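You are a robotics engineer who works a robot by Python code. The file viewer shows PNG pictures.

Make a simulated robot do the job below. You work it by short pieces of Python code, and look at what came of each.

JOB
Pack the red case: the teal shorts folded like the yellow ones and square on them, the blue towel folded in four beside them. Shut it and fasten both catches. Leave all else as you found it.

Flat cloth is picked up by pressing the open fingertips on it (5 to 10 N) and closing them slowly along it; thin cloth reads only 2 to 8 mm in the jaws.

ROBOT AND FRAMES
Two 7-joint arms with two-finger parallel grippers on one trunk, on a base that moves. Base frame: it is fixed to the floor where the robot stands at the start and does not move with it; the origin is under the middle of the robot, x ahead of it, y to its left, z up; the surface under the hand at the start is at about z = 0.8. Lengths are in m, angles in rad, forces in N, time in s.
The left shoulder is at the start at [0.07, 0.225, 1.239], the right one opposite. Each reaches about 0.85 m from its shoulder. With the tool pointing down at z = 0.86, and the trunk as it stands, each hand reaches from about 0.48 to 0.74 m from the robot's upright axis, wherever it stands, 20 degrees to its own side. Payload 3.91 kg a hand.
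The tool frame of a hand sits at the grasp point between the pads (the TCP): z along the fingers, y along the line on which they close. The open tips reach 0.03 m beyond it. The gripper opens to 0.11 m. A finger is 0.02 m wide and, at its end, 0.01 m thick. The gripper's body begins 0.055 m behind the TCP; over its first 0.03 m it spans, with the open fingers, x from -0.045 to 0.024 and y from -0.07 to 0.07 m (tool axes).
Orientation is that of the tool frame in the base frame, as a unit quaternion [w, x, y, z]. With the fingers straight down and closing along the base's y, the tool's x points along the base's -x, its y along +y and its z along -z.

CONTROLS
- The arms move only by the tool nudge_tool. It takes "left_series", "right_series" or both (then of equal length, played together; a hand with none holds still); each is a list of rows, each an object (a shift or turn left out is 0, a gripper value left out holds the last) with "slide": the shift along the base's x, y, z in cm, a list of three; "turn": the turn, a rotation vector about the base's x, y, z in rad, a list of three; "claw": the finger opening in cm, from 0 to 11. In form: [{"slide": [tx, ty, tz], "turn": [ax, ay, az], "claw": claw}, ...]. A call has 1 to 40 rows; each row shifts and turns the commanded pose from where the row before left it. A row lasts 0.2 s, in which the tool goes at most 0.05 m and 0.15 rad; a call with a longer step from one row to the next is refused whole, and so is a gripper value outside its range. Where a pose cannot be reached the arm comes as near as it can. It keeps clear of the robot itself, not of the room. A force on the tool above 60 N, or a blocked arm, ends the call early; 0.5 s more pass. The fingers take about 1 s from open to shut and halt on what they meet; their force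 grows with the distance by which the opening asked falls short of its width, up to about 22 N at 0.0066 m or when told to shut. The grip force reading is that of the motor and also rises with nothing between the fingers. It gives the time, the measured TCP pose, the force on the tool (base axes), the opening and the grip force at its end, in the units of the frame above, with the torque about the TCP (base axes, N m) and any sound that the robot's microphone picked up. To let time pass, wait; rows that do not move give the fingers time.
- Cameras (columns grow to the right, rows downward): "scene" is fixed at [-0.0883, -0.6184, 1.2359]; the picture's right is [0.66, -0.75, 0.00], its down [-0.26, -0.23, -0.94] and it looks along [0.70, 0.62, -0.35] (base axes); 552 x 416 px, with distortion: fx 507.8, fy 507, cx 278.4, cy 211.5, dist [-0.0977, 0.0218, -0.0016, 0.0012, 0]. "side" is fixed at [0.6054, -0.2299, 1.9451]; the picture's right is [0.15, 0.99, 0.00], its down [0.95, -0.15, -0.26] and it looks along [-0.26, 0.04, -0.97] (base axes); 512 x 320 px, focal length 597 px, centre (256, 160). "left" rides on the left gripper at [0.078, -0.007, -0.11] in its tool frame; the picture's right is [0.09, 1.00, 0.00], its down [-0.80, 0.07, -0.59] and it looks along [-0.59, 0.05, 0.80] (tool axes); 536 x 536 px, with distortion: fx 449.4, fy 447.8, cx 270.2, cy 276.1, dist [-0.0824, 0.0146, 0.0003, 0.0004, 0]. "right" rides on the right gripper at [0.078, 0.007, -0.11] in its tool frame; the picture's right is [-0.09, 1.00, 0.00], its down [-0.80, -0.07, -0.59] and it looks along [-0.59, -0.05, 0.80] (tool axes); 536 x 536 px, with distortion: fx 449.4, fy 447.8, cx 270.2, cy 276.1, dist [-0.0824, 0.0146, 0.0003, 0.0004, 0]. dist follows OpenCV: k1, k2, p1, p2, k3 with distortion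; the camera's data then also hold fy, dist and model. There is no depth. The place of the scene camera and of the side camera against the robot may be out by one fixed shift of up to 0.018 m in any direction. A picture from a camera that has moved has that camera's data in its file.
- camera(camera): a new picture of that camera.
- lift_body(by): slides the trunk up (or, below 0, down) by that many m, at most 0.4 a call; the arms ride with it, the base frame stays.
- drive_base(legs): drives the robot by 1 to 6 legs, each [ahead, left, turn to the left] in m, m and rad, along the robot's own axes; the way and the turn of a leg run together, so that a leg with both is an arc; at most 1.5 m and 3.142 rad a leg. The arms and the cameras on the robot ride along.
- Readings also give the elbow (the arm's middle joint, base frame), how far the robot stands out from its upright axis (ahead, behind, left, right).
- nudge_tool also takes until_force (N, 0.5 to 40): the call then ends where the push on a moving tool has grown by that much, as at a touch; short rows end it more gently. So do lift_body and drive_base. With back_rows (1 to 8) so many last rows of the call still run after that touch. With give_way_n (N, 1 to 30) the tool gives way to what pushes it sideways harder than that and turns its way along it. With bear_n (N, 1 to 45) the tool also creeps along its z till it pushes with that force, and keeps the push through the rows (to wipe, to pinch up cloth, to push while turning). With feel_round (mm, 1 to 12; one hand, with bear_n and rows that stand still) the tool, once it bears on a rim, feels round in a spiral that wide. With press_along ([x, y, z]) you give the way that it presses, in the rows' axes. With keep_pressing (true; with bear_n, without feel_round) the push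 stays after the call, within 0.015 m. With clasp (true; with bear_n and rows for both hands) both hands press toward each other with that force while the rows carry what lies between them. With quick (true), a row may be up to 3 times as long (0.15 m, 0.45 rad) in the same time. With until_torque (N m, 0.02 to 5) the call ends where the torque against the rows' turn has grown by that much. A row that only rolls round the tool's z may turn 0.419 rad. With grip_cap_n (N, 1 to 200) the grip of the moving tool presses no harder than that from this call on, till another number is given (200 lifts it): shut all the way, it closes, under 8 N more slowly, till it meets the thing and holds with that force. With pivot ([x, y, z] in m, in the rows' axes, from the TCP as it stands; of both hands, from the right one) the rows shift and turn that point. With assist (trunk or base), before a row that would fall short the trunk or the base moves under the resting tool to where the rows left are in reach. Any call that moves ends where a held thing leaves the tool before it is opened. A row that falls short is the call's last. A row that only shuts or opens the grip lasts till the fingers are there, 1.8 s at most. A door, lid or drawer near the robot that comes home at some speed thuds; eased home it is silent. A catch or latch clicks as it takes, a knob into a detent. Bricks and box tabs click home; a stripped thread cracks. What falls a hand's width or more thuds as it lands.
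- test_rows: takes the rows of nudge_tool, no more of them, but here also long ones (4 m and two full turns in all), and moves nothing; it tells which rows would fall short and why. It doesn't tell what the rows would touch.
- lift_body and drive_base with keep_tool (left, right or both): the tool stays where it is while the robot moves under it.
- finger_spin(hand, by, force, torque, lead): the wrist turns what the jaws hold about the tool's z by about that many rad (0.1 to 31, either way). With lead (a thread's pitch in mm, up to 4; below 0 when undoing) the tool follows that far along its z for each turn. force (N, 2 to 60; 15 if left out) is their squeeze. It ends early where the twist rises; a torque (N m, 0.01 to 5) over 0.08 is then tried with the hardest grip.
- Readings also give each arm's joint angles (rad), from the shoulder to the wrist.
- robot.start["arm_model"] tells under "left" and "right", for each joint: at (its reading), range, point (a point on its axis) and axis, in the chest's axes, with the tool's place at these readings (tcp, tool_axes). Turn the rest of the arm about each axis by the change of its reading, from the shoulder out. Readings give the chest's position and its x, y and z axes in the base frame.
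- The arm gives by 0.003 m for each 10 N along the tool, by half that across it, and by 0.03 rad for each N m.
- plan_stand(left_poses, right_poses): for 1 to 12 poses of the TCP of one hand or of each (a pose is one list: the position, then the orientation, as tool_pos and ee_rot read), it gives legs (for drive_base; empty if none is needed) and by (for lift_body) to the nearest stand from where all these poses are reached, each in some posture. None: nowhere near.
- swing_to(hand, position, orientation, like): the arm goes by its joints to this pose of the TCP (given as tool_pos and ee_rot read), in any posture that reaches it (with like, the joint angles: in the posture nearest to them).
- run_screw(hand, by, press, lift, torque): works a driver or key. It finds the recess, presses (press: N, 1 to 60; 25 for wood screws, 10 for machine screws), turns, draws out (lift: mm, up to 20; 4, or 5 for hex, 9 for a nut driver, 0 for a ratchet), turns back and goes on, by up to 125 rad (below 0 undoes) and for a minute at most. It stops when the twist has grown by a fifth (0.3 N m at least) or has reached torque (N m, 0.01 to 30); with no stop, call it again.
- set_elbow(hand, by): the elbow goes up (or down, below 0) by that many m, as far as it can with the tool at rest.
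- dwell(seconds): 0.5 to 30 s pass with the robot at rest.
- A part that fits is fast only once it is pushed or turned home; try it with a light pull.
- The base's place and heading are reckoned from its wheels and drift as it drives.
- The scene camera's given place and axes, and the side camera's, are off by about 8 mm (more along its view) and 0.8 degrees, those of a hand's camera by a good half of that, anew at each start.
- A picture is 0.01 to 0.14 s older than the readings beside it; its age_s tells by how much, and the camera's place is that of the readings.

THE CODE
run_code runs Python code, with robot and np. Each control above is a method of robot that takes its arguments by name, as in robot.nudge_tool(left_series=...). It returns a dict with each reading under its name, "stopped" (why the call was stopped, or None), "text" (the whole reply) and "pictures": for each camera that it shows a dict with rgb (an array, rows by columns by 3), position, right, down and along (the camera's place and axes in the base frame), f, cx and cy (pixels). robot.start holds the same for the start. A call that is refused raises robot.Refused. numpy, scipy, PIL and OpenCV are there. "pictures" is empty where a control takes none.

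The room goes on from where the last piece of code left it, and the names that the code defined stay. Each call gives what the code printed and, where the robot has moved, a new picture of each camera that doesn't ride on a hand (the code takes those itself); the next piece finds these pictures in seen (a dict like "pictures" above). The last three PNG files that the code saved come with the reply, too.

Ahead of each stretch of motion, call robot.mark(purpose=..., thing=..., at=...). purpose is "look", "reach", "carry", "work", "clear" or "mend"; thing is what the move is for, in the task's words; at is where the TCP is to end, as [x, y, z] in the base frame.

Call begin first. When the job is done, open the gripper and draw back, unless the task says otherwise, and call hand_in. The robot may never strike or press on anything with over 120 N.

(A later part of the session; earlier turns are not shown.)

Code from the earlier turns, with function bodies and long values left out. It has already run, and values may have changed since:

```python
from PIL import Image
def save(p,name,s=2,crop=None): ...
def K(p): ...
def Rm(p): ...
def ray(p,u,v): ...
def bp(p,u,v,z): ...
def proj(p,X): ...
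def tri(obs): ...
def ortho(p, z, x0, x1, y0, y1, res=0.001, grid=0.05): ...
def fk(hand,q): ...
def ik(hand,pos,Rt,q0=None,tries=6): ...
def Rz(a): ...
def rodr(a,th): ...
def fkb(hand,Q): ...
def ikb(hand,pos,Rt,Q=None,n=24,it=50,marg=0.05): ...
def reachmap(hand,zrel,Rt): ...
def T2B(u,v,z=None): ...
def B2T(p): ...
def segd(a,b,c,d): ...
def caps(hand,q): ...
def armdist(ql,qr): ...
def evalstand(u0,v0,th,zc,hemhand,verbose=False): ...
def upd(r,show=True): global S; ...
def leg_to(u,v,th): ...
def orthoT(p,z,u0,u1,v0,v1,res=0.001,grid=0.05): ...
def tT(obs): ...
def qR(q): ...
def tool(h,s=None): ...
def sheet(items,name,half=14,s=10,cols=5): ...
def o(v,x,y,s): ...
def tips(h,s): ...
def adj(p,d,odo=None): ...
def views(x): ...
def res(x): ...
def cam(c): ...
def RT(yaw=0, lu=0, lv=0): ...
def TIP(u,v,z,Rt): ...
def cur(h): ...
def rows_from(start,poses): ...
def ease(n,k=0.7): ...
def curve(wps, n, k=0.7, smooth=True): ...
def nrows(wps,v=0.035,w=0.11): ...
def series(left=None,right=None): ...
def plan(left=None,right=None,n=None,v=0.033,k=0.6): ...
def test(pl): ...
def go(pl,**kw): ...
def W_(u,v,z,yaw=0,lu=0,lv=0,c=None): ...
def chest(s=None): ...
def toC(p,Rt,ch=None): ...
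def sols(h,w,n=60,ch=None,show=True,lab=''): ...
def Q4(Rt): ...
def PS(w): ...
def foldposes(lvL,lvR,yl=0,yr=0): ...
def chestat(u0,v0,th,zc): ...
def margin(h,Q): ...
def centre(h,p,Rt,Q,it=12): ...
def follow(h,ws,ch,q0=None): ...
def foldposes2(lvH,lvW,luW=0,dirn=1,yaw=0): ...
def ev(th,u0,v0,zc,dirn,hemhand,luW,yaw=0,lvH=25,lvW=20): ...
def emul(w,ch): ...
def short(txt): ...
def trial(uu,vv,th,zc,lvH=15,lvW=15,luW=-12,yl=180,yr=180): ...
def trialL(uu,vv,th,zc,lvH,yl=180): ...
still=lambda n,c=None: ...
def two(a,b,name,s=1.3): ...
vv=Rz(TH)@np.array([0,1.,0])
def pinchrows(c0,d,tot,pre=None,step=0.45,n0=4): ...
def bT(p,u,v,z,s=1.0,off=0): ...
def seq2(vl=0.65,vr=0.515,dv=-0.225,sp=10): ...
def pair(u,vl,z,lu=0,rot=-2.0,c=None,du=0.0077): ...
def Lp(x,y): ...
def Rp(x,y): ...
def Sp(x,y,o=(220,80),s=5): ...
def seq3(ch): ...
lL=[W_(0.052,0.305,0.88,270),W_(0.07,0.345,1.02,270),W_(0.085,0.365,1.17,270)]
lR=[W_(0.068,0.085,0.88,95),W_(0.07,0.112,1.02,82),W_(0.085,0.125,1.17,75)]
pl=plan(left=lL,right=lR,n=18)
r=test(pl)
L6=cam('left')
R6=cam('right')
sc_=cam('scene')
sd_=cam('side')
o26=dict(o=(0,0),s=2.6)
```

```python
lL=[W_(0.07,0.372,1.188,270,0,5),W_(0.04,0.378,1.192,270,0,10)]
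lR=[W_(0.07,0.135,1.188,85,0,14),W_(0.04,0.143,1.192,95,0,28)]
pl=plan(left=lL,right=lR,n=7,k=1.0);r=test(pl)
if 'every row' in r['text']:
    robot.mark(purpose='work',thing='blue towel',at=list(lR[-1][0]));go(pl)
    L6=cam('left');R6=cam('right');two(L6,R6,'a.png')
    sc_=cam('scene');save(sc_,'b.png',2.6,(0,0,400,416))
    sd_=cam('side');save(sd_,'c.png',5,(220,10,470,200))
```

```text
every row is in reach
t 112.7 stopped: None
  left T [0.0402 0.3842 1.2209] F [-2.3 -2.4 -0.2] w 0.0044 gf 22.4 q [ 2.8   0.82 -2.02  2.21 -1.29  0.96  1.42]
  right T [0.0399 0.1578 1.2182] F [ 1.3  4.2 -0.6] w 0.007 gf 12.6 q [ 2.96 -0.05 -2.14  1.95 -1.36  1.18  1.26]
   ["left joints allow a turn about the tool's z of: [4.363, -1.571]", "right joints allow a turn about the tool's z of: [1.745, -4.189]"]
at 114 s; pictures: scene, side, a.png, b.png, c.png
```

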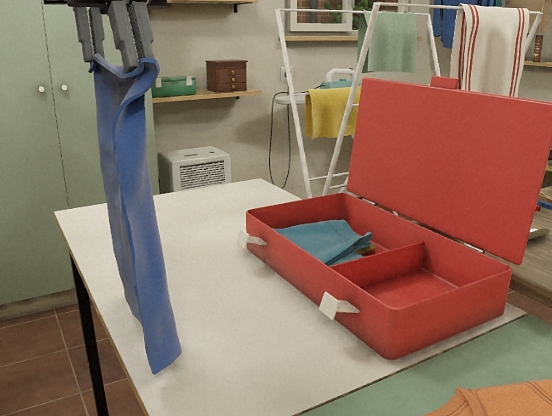

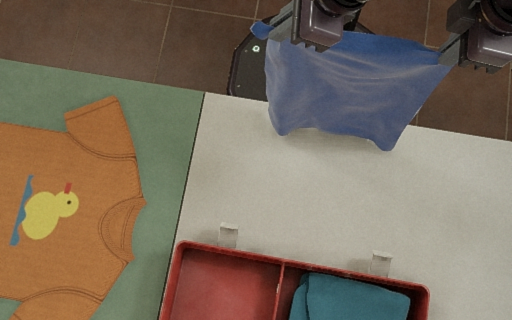

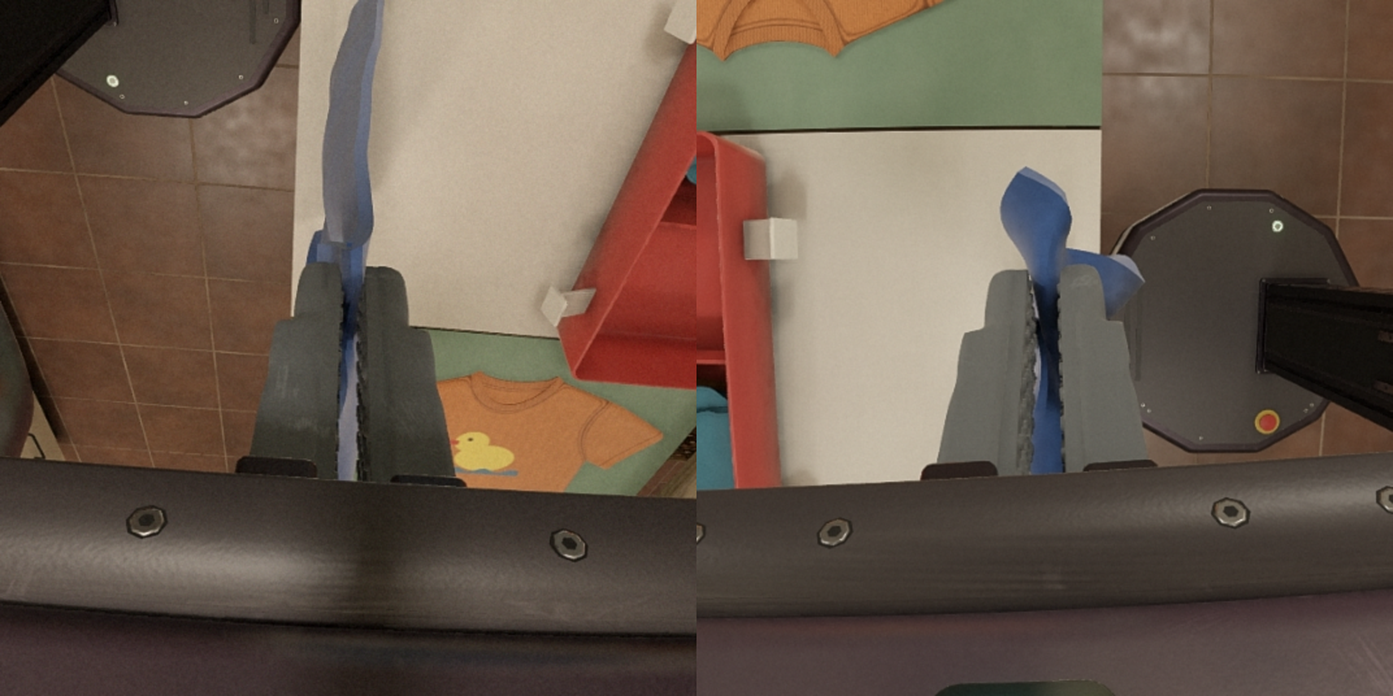

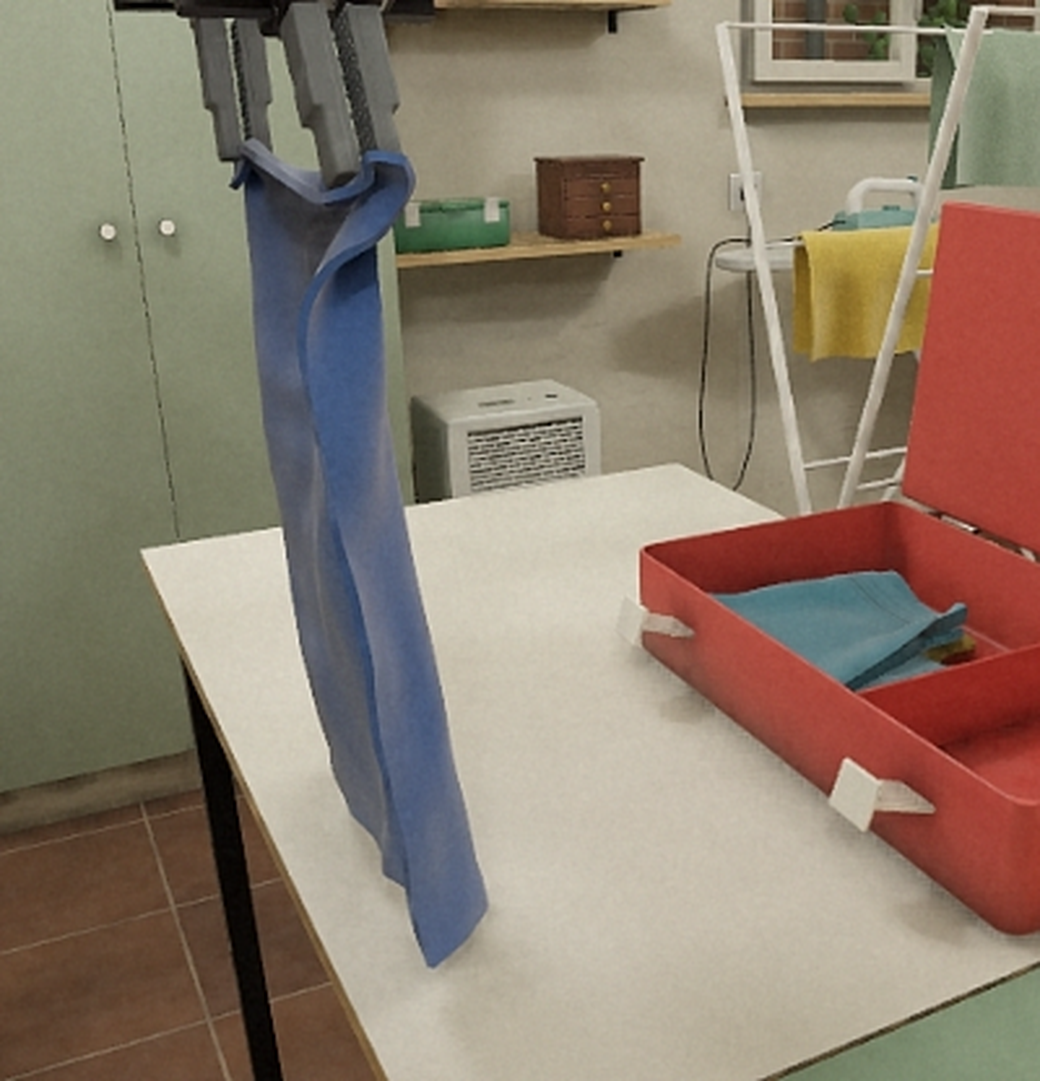

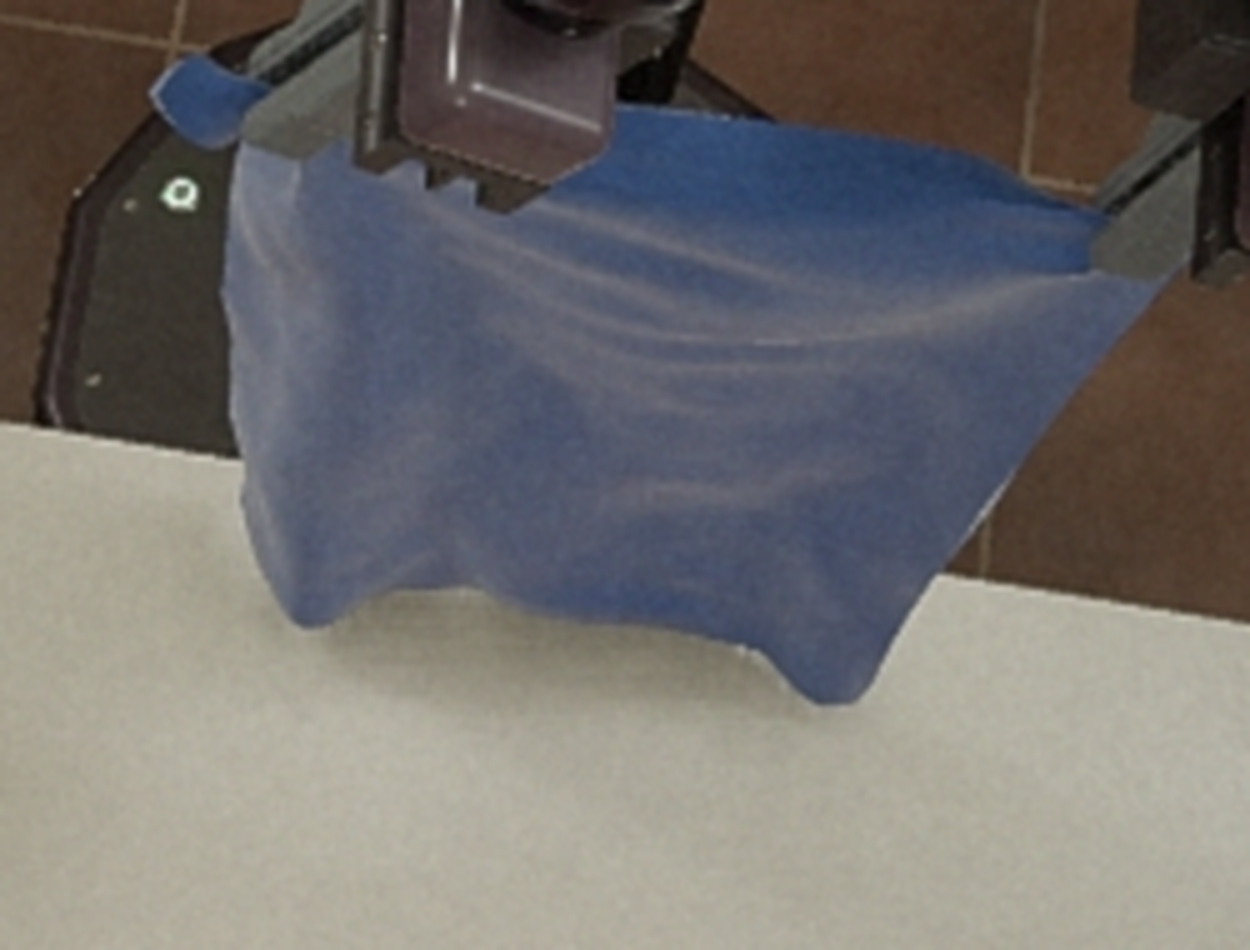

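```python
print('bottom right bend',tT([Sp(487,908,**o26),(sd_,220+310/5,10+628/5)]))
print('bottom right corner on z',[bT(sc_,432/2.6,966/2.6,z) for z in (0.80,0.81,0.82)])
print('bottom left',[bT(sd_,220+835/5,10+703/5,z) for z in (0.80,0.82)])
print('held right corner',tT([Sp(405,158,**o26),(sd_,220+152/5,10+95/5),(R6,1027/1.3-536,168/1.3)]))
```

```text
bottom right bend (array([0.0756, 0.1744, 0.817 ]), [0.0045, 0.0045])
bottom right corner on z [array([0.0429, 0.1602, 0.8   ]), array([0.0393, 0.1474, 0.81  ]), array([0.0357, 0.1346, 0.82  ])]
bottom left [array([0.0634, 0.3884, 0.8   ]), array([0.0697, 0.3846, 0.82  ])]
held right corner (array([0.047 , 0.1115, 1.2023]), [0.0025, 0.002, 0.004])
at 114 s; pictures: none, as the robot has not moved
```

```python
def tw(u,z,lvR,yawR,lu=0,lvL=0,vl=0.378,vr=0.143): return W_(u,vl,z,270,lu,lvL),W_(u,vr,z,yawR,lu,lvR)
ws=[tw(0.065,1.178,26,93,0,8),tw(0.11,1.14,24,90,0,6),tw(0.17,1.08,20,85,0,3),tw(0.24,1.0,16,80,0,0)]
pl=plan(left=[w[0] for w in ws],right=[w[1] for w in ws],n=16,k=0.5);r=test(pl)
if 'every row' in r['text']:
    robot.mark(purpose='work',thing='blue towel',at=list(ws[-1][1][0]));go(pl)
    L6=cam('left');R6=cam('right');two(L6,R6,'a.png')
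    sc_=cam('scene');save(sc_,'b.png',4,(70,150,350,416))
    sd_=cam('side');save(sd_,'c.png',5,(200,60,450,250))
```

```text
every row is in reach
t 119.7 stopped: None
  left T [0.2397 0.3785 1.0292] F [-0.8 -0.9  1.1] w 0.0044 gf 21.9 q [ 2.15  0.38 -2.24  1.58 -1.14  0.53  1.13]
  right T [0.2402 0.1507 1.028 ] F [1.2 1.8 0.4] w 0.0068 gf 11.9 q [ 2.2  -0.04 -2.4   1.42 -1.16  0.68  1.41]
   ["left joints allow a turn about the tool's z of: [4.189, -1.92]", "right joints allow a turn about the tool's z of: [1.745, -4.538]"]
at 120 s; pictures: scene, side, a.png, b.png, c.png
```

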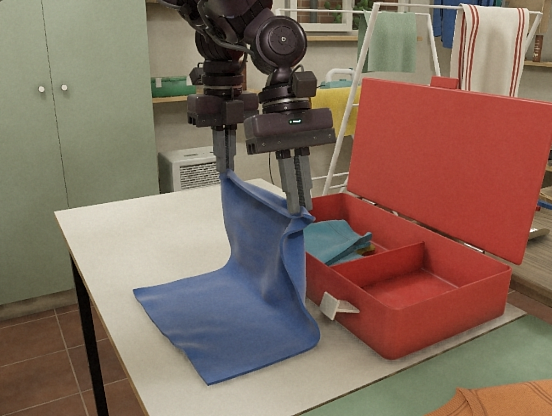

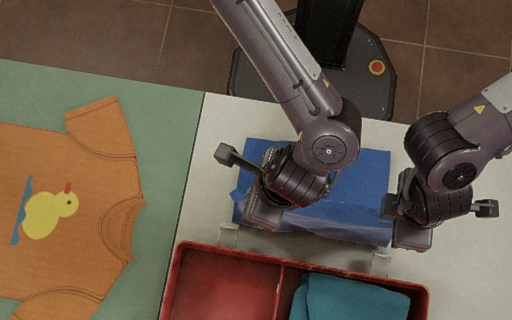

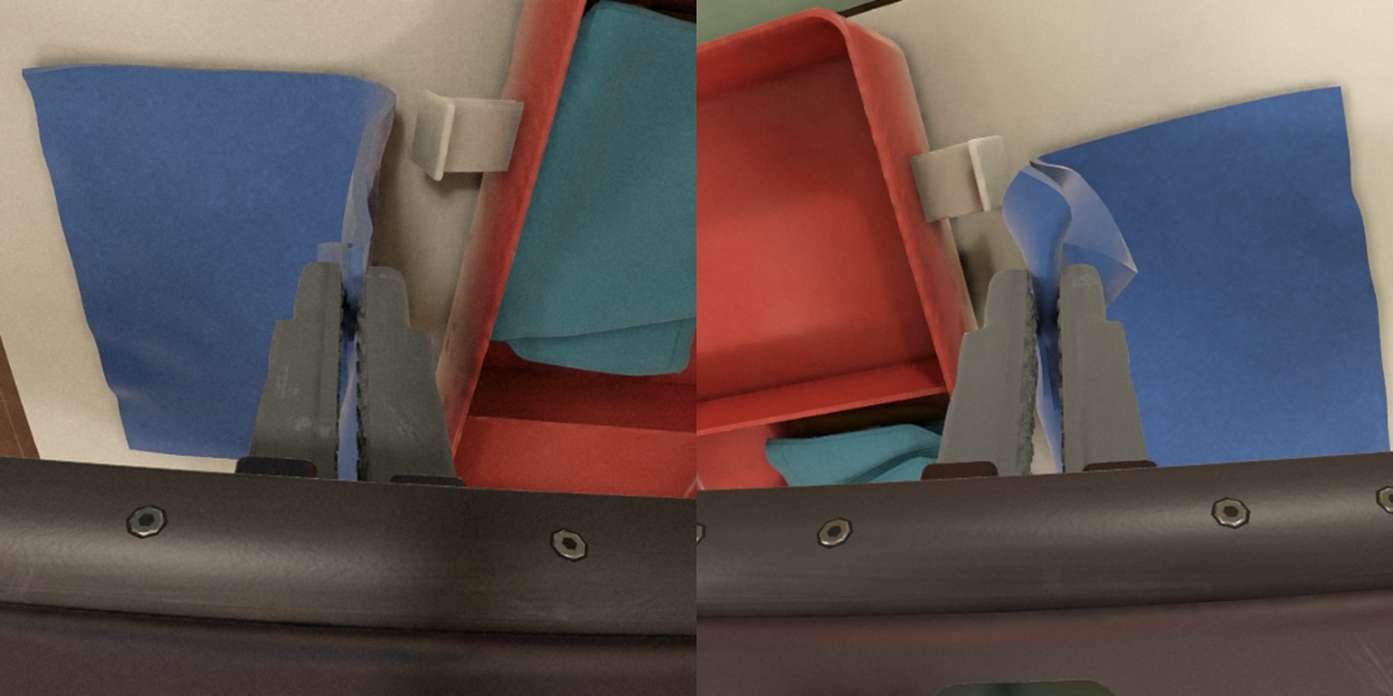

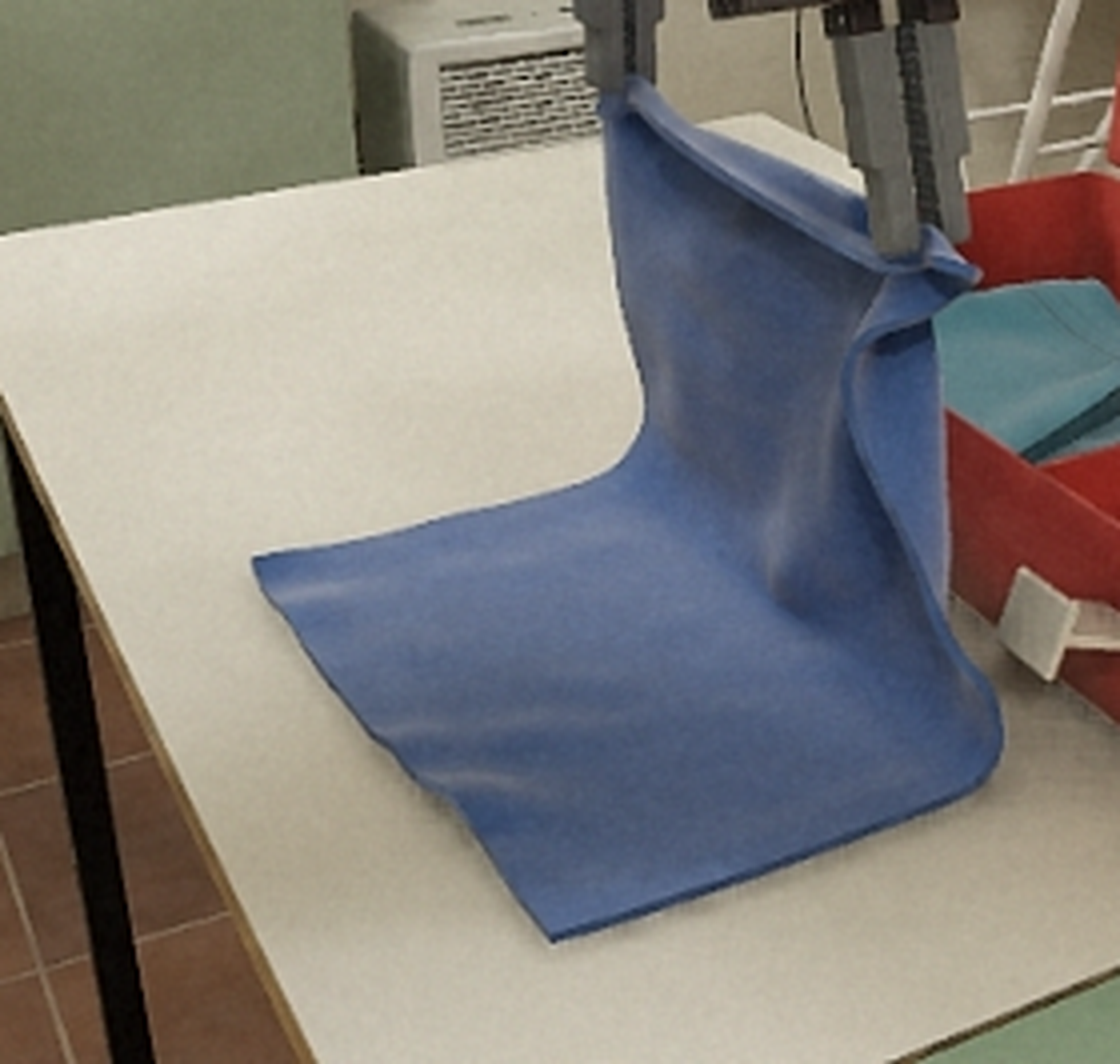

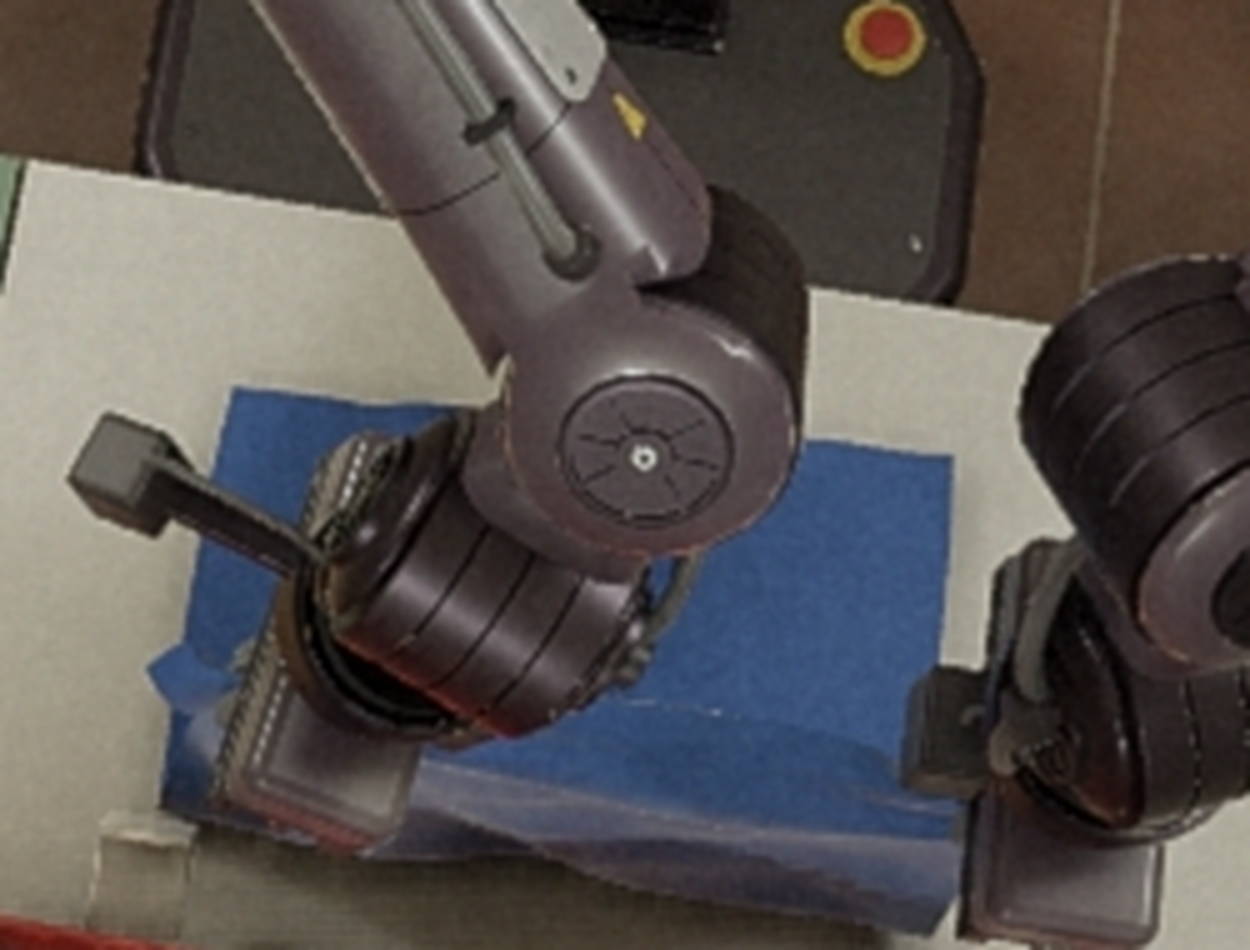

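```python
L4,R4=L6,R6
cL=bT(L6,23,71,0.804,1.3);cR=bT(R6,1340,87,0.804,1.3,536);cR2=bT(L6,129,449,0.804,1.3)
print(cL,cR,cR2,np.linalg.norm(cL-cR))
im=Image.new('RGB',(1600,640));im.paste(orthoT(L6,0.804,0.0,0.32,0.05,0.45,res=0.0005,grid=0.02),(0,0));im.paste(orthoT(R6,0.804,0.0,0.32,0.05,0.45,res=0.0005,grid=0.02),(800,0));im.save('c.png')
```

```text
[0.06   0.3912 0.804 ] [0.0792 0.1102 0.804 ] [0.0791 0.1089 0.804 ] 0.2816551792529297
at 120 s; pictures: c.png
```

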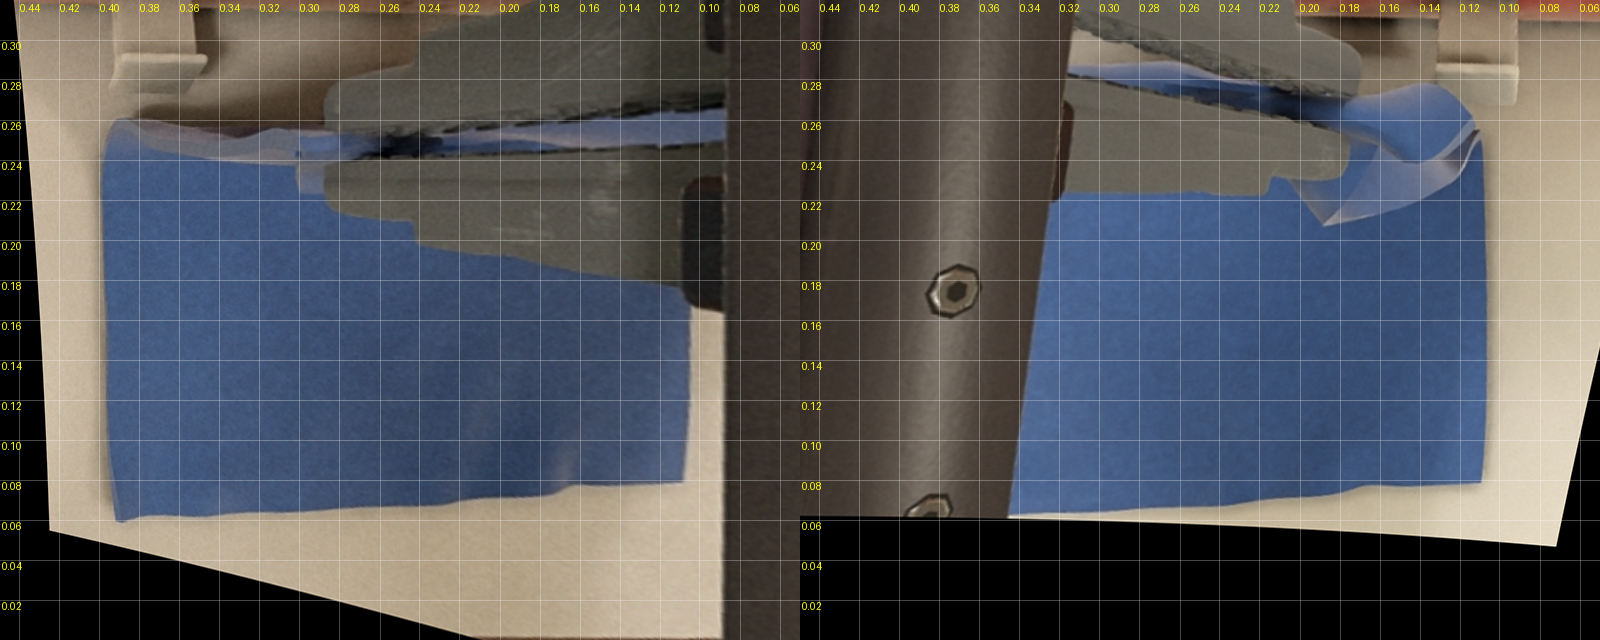

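```python
lL=[W_(0.228,0.379,0.968,270,-3),W_(0.175,0.380,0.918,270,-8),W_(0.122,0.381,0.862,270,-14)]
lR=[W_(0.232,0.143,0.968,74,-3,12),W_(0.182,0.143,0.918,64,-6,6),W_(0.13,0.143,0.862,55,-10,0)]
pl=plan(left=lL,right=lR,n=11,k=0.5);r=test(pl)
if 'every row' in r['text']:
    robot.mark(purpose='work',thing='blue towel',at=list(lR[-1][0]));go(pl)
    L6=cam('left');R6=cam('right');two(L6,R6,'a.png')
    sc_=cam('scene');save(sc_,'b.png',4,(70,150,350,416))
```

```text
every row is in reach
t 123.1 stopped: None
  left T [0.1144 0.3798 0.8909] F [-1.2 -1.5  1.5] w 0.0044 gf 22.0 q [ 1.85  0.62 -2.21  2.15 -1.02 -0.3   1.44]
  right T [0.124  0.1431 0.8909] F [0.8 1.9 0.5] w 0.0067 gf 12.2 q [ 1.88  0.44 -2.21  2.03 -0.99 -0.14  2.13]
   ["left joints allow a turn about the tool's z of: [4.538, -1.571]", "right joints allow a turn about the tool's z of: [1.047, -5.236]"]
at 123 s; pictures: scene, side, a.png, b.png
```

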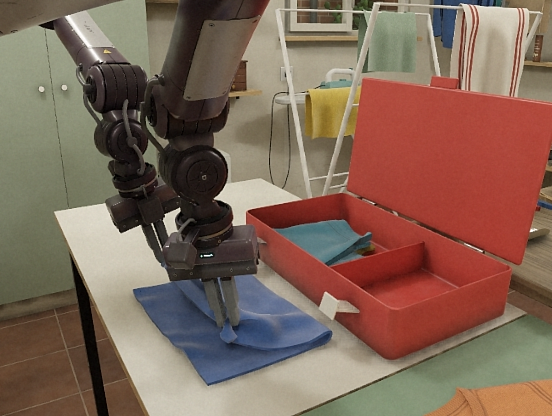

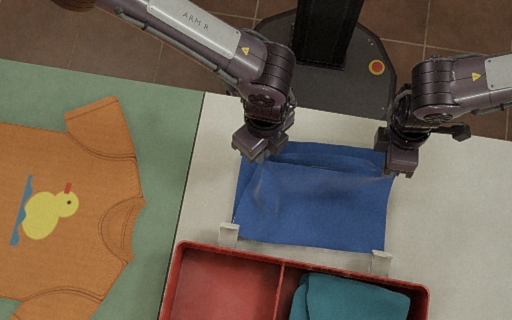

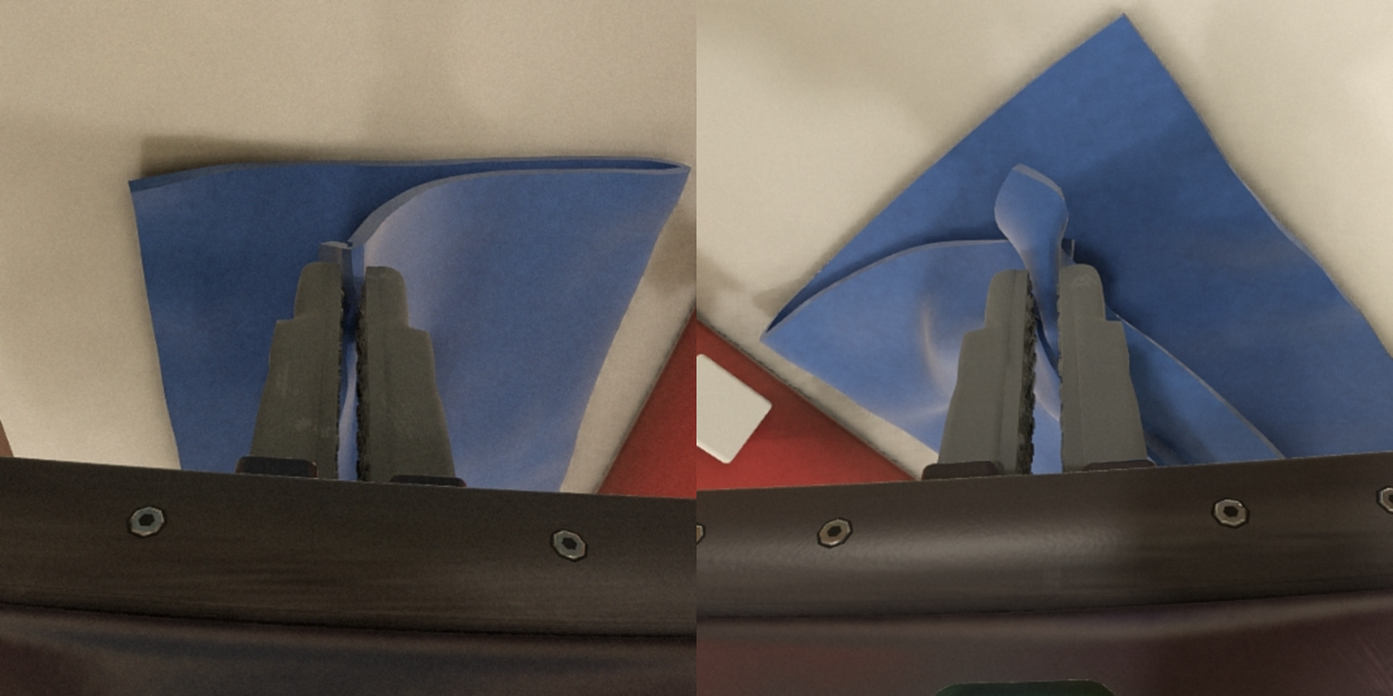

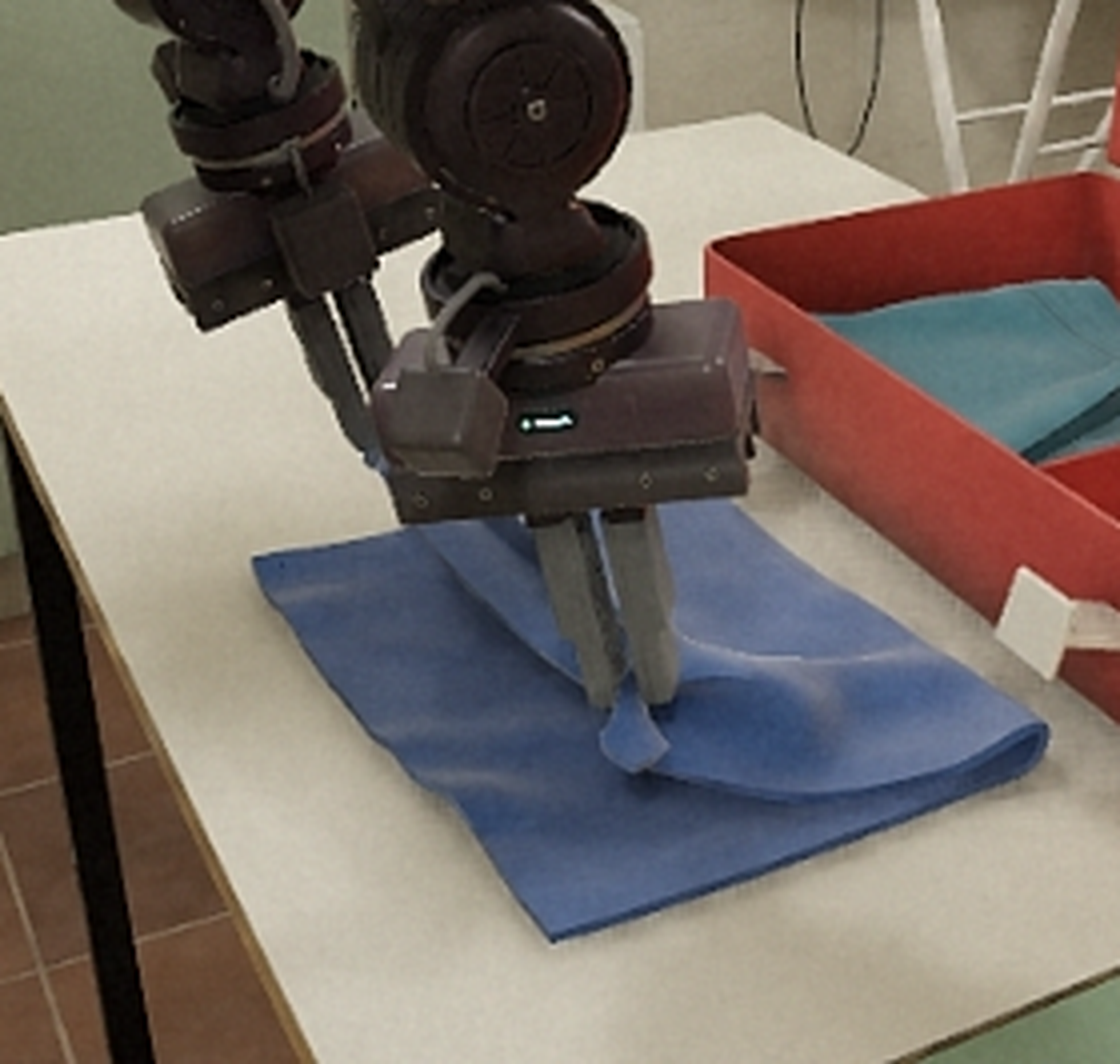

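```python
lL=[W_(0.103,0.381,0.84,270,-18),W_(0.096,0.381,0.82,270,-20)]
lR=[W_(0.108,0.140,0.842,50,-10,-4),W_(0.100,0.137,0.822,48,-10,-6)]
pl=plan(left=lL,right=lR,n=5,k=0.5);r=test(pl)
if 'every row' in r['text']:
    robot.mark(purpose='work',thing='blue towel',at=list(lR[-1][0]));go(pl)
    L6=cam('left');R6=cam('right');two(L6,R6,'a.png')
    sc_=cam('scene');save(sc_,'b.png',5,(110,230,350,416))
    save(R6,'c.png',4,(120,80,400,320))
```

```text
every row is in reach
t 124.8 stopped: None
  left T [0.0855 0.3796 0.8488] F [-2.7 -6.7  1.4] w 0.0044 gf 21.6 q [ 1.66  0.64 -2.2   2.19 -1.   -0.61  1.44]
  right T [0.0945 0.1351 0.8516] F [1.9 5.5 0.9] w 0.0066 gf 11.3 q [ 1.73  0.6  -2.22  2.1  -0.87 -0.3   2.1 ]
   ["left joints allow a turn about the tool's z of: [4.538, -1.745]", "right joints allow a turn about the tool's z of: [1.047, -5.236]"]
at 125 s; pictures: scene, side, a.png, b.png, c.png
```

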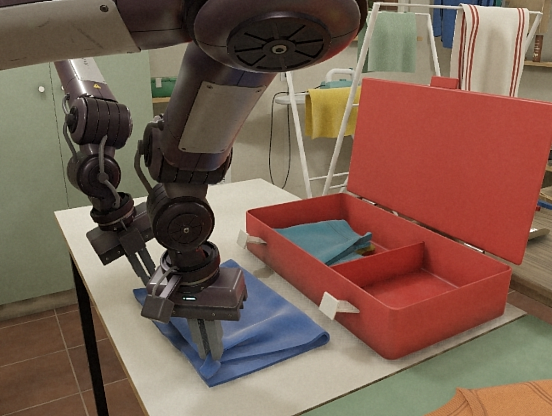

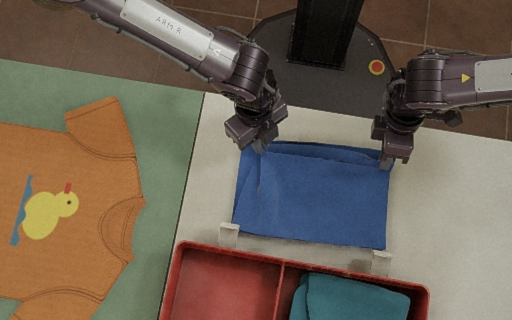

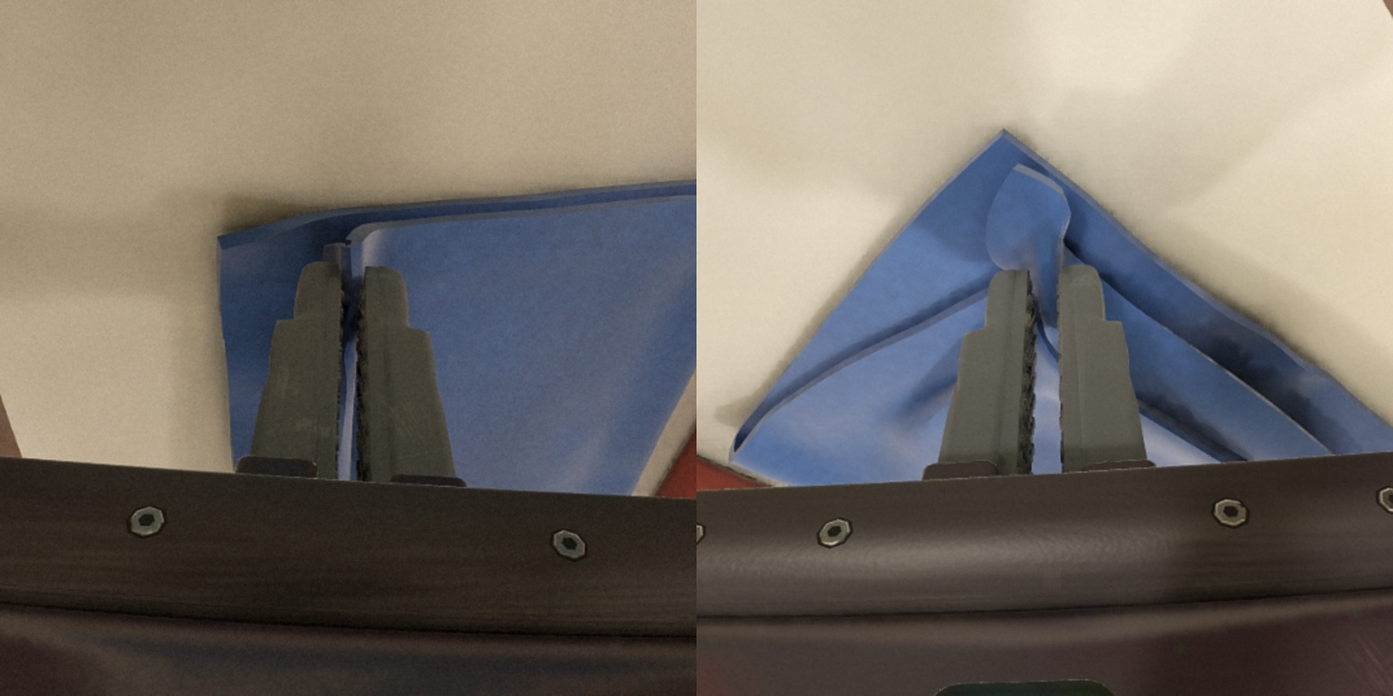

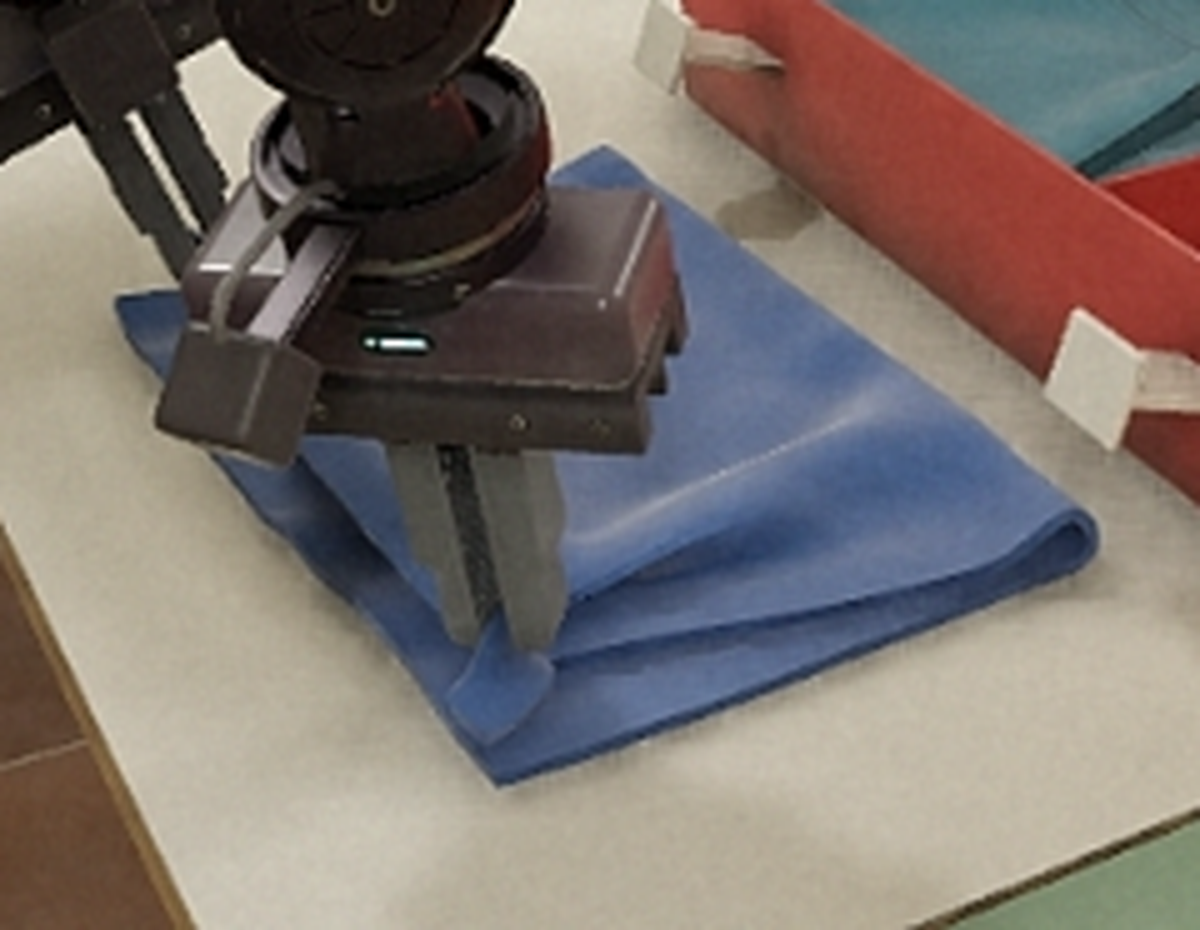

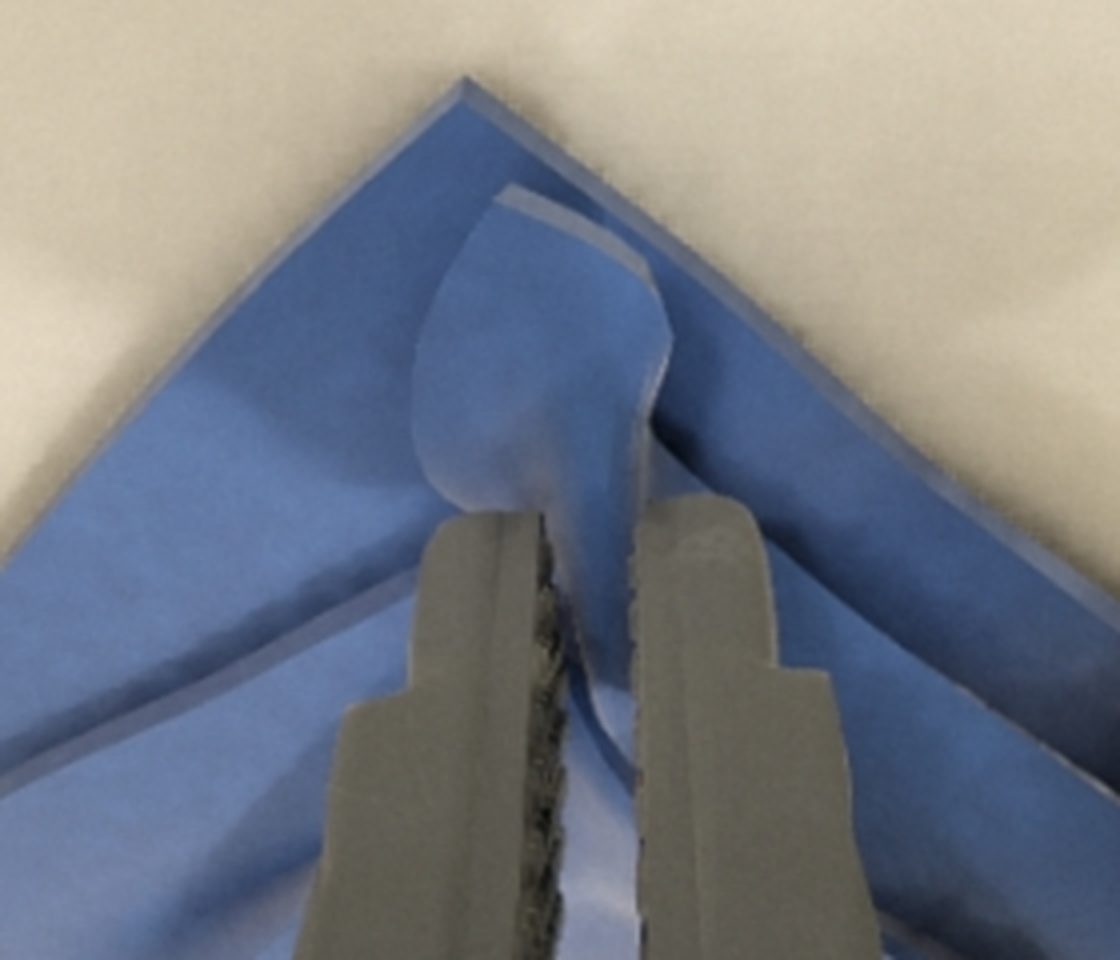

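```python
lL=[W_(0.096,0.379,0.82,270,-20,c=3.0)]*3+[W_(0.092,0.379,0.826,270,-19),W_(0.085,0.38,0.84,270,-16),W_(0.082,0.38,0.865,270,-12),W_(0.086,0.38,0.895,270,-8,c=6),W_(0.10,0.378,0.925,270,-4),W_(0.12,0.372,0.95,270,-1),W_(0.135,0.366,0.962,270,0)]
lR=[W_(0.100,0.137,0.822,48,-10,-6,c=3.4)]*3+[W_(0.099,0.135,0.828,48,-10,-6),W_(0.097,0.133,0.842,49,-9,-5),W_(0.097,0.132,0.867,52,-7,-4),W_(0.10,0.132,0.897,58,-5,-3,c=6),W_(0.112,0.134,0.927,65,-3,-2),W_(0.128,0.137,0.95,72,-1,-1),W_(0.14,0.14,0.962,77,0,0)]
pl={'left':lL,'right':lR};r=test(pl)
if 'every row' in r['text']:
    robot.mark(purpose='clear',thing='blue towel',at=list(lR[-1][0]));go(pl)
    L6=cam('left');R6=cam('right');two(L6,R6,'a.png')
    sc_=cam('scene');save(sc_,'b.png',5,(110,230,350,416))
    im=Image.new('RGB',(1600,640));im.paste(orthoT(L6,0.808,0.0,0.32,0.05,0.45,res=0.0005,grid=0.02),(0,0));im.paste(orthoT(R6,0.808,0.0,0.32,0.05,0.45,res=0.0005,grid=0.02),(800,0));im.save('c.png')
```

```text
every row is in reach
t 127.7 stopped: None
  left T [0.1354 0.3684 0.9916] F [-0.1  0.5 -0.1] w 0.0604 gf 0.1 q [ 2.    0.6  -2.    1.99 -1.27  0.24  1.36]
  right T [0.1404 0.1383 0.9919] F [-1.  -1.4 -0.2] w 0.0595 gf 0.1 q [ 2.06  0.48 -2.07  1.95 -1.18  0.3   1.65]
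   ["left joints allow a turn about the tool's z of: [4.538, -1.571]", "right joints allow a turn about the tool's z of: [1.396, -4.887]"]
at 128 s; pictures: scene, side, a.png, b.png, c.png
```

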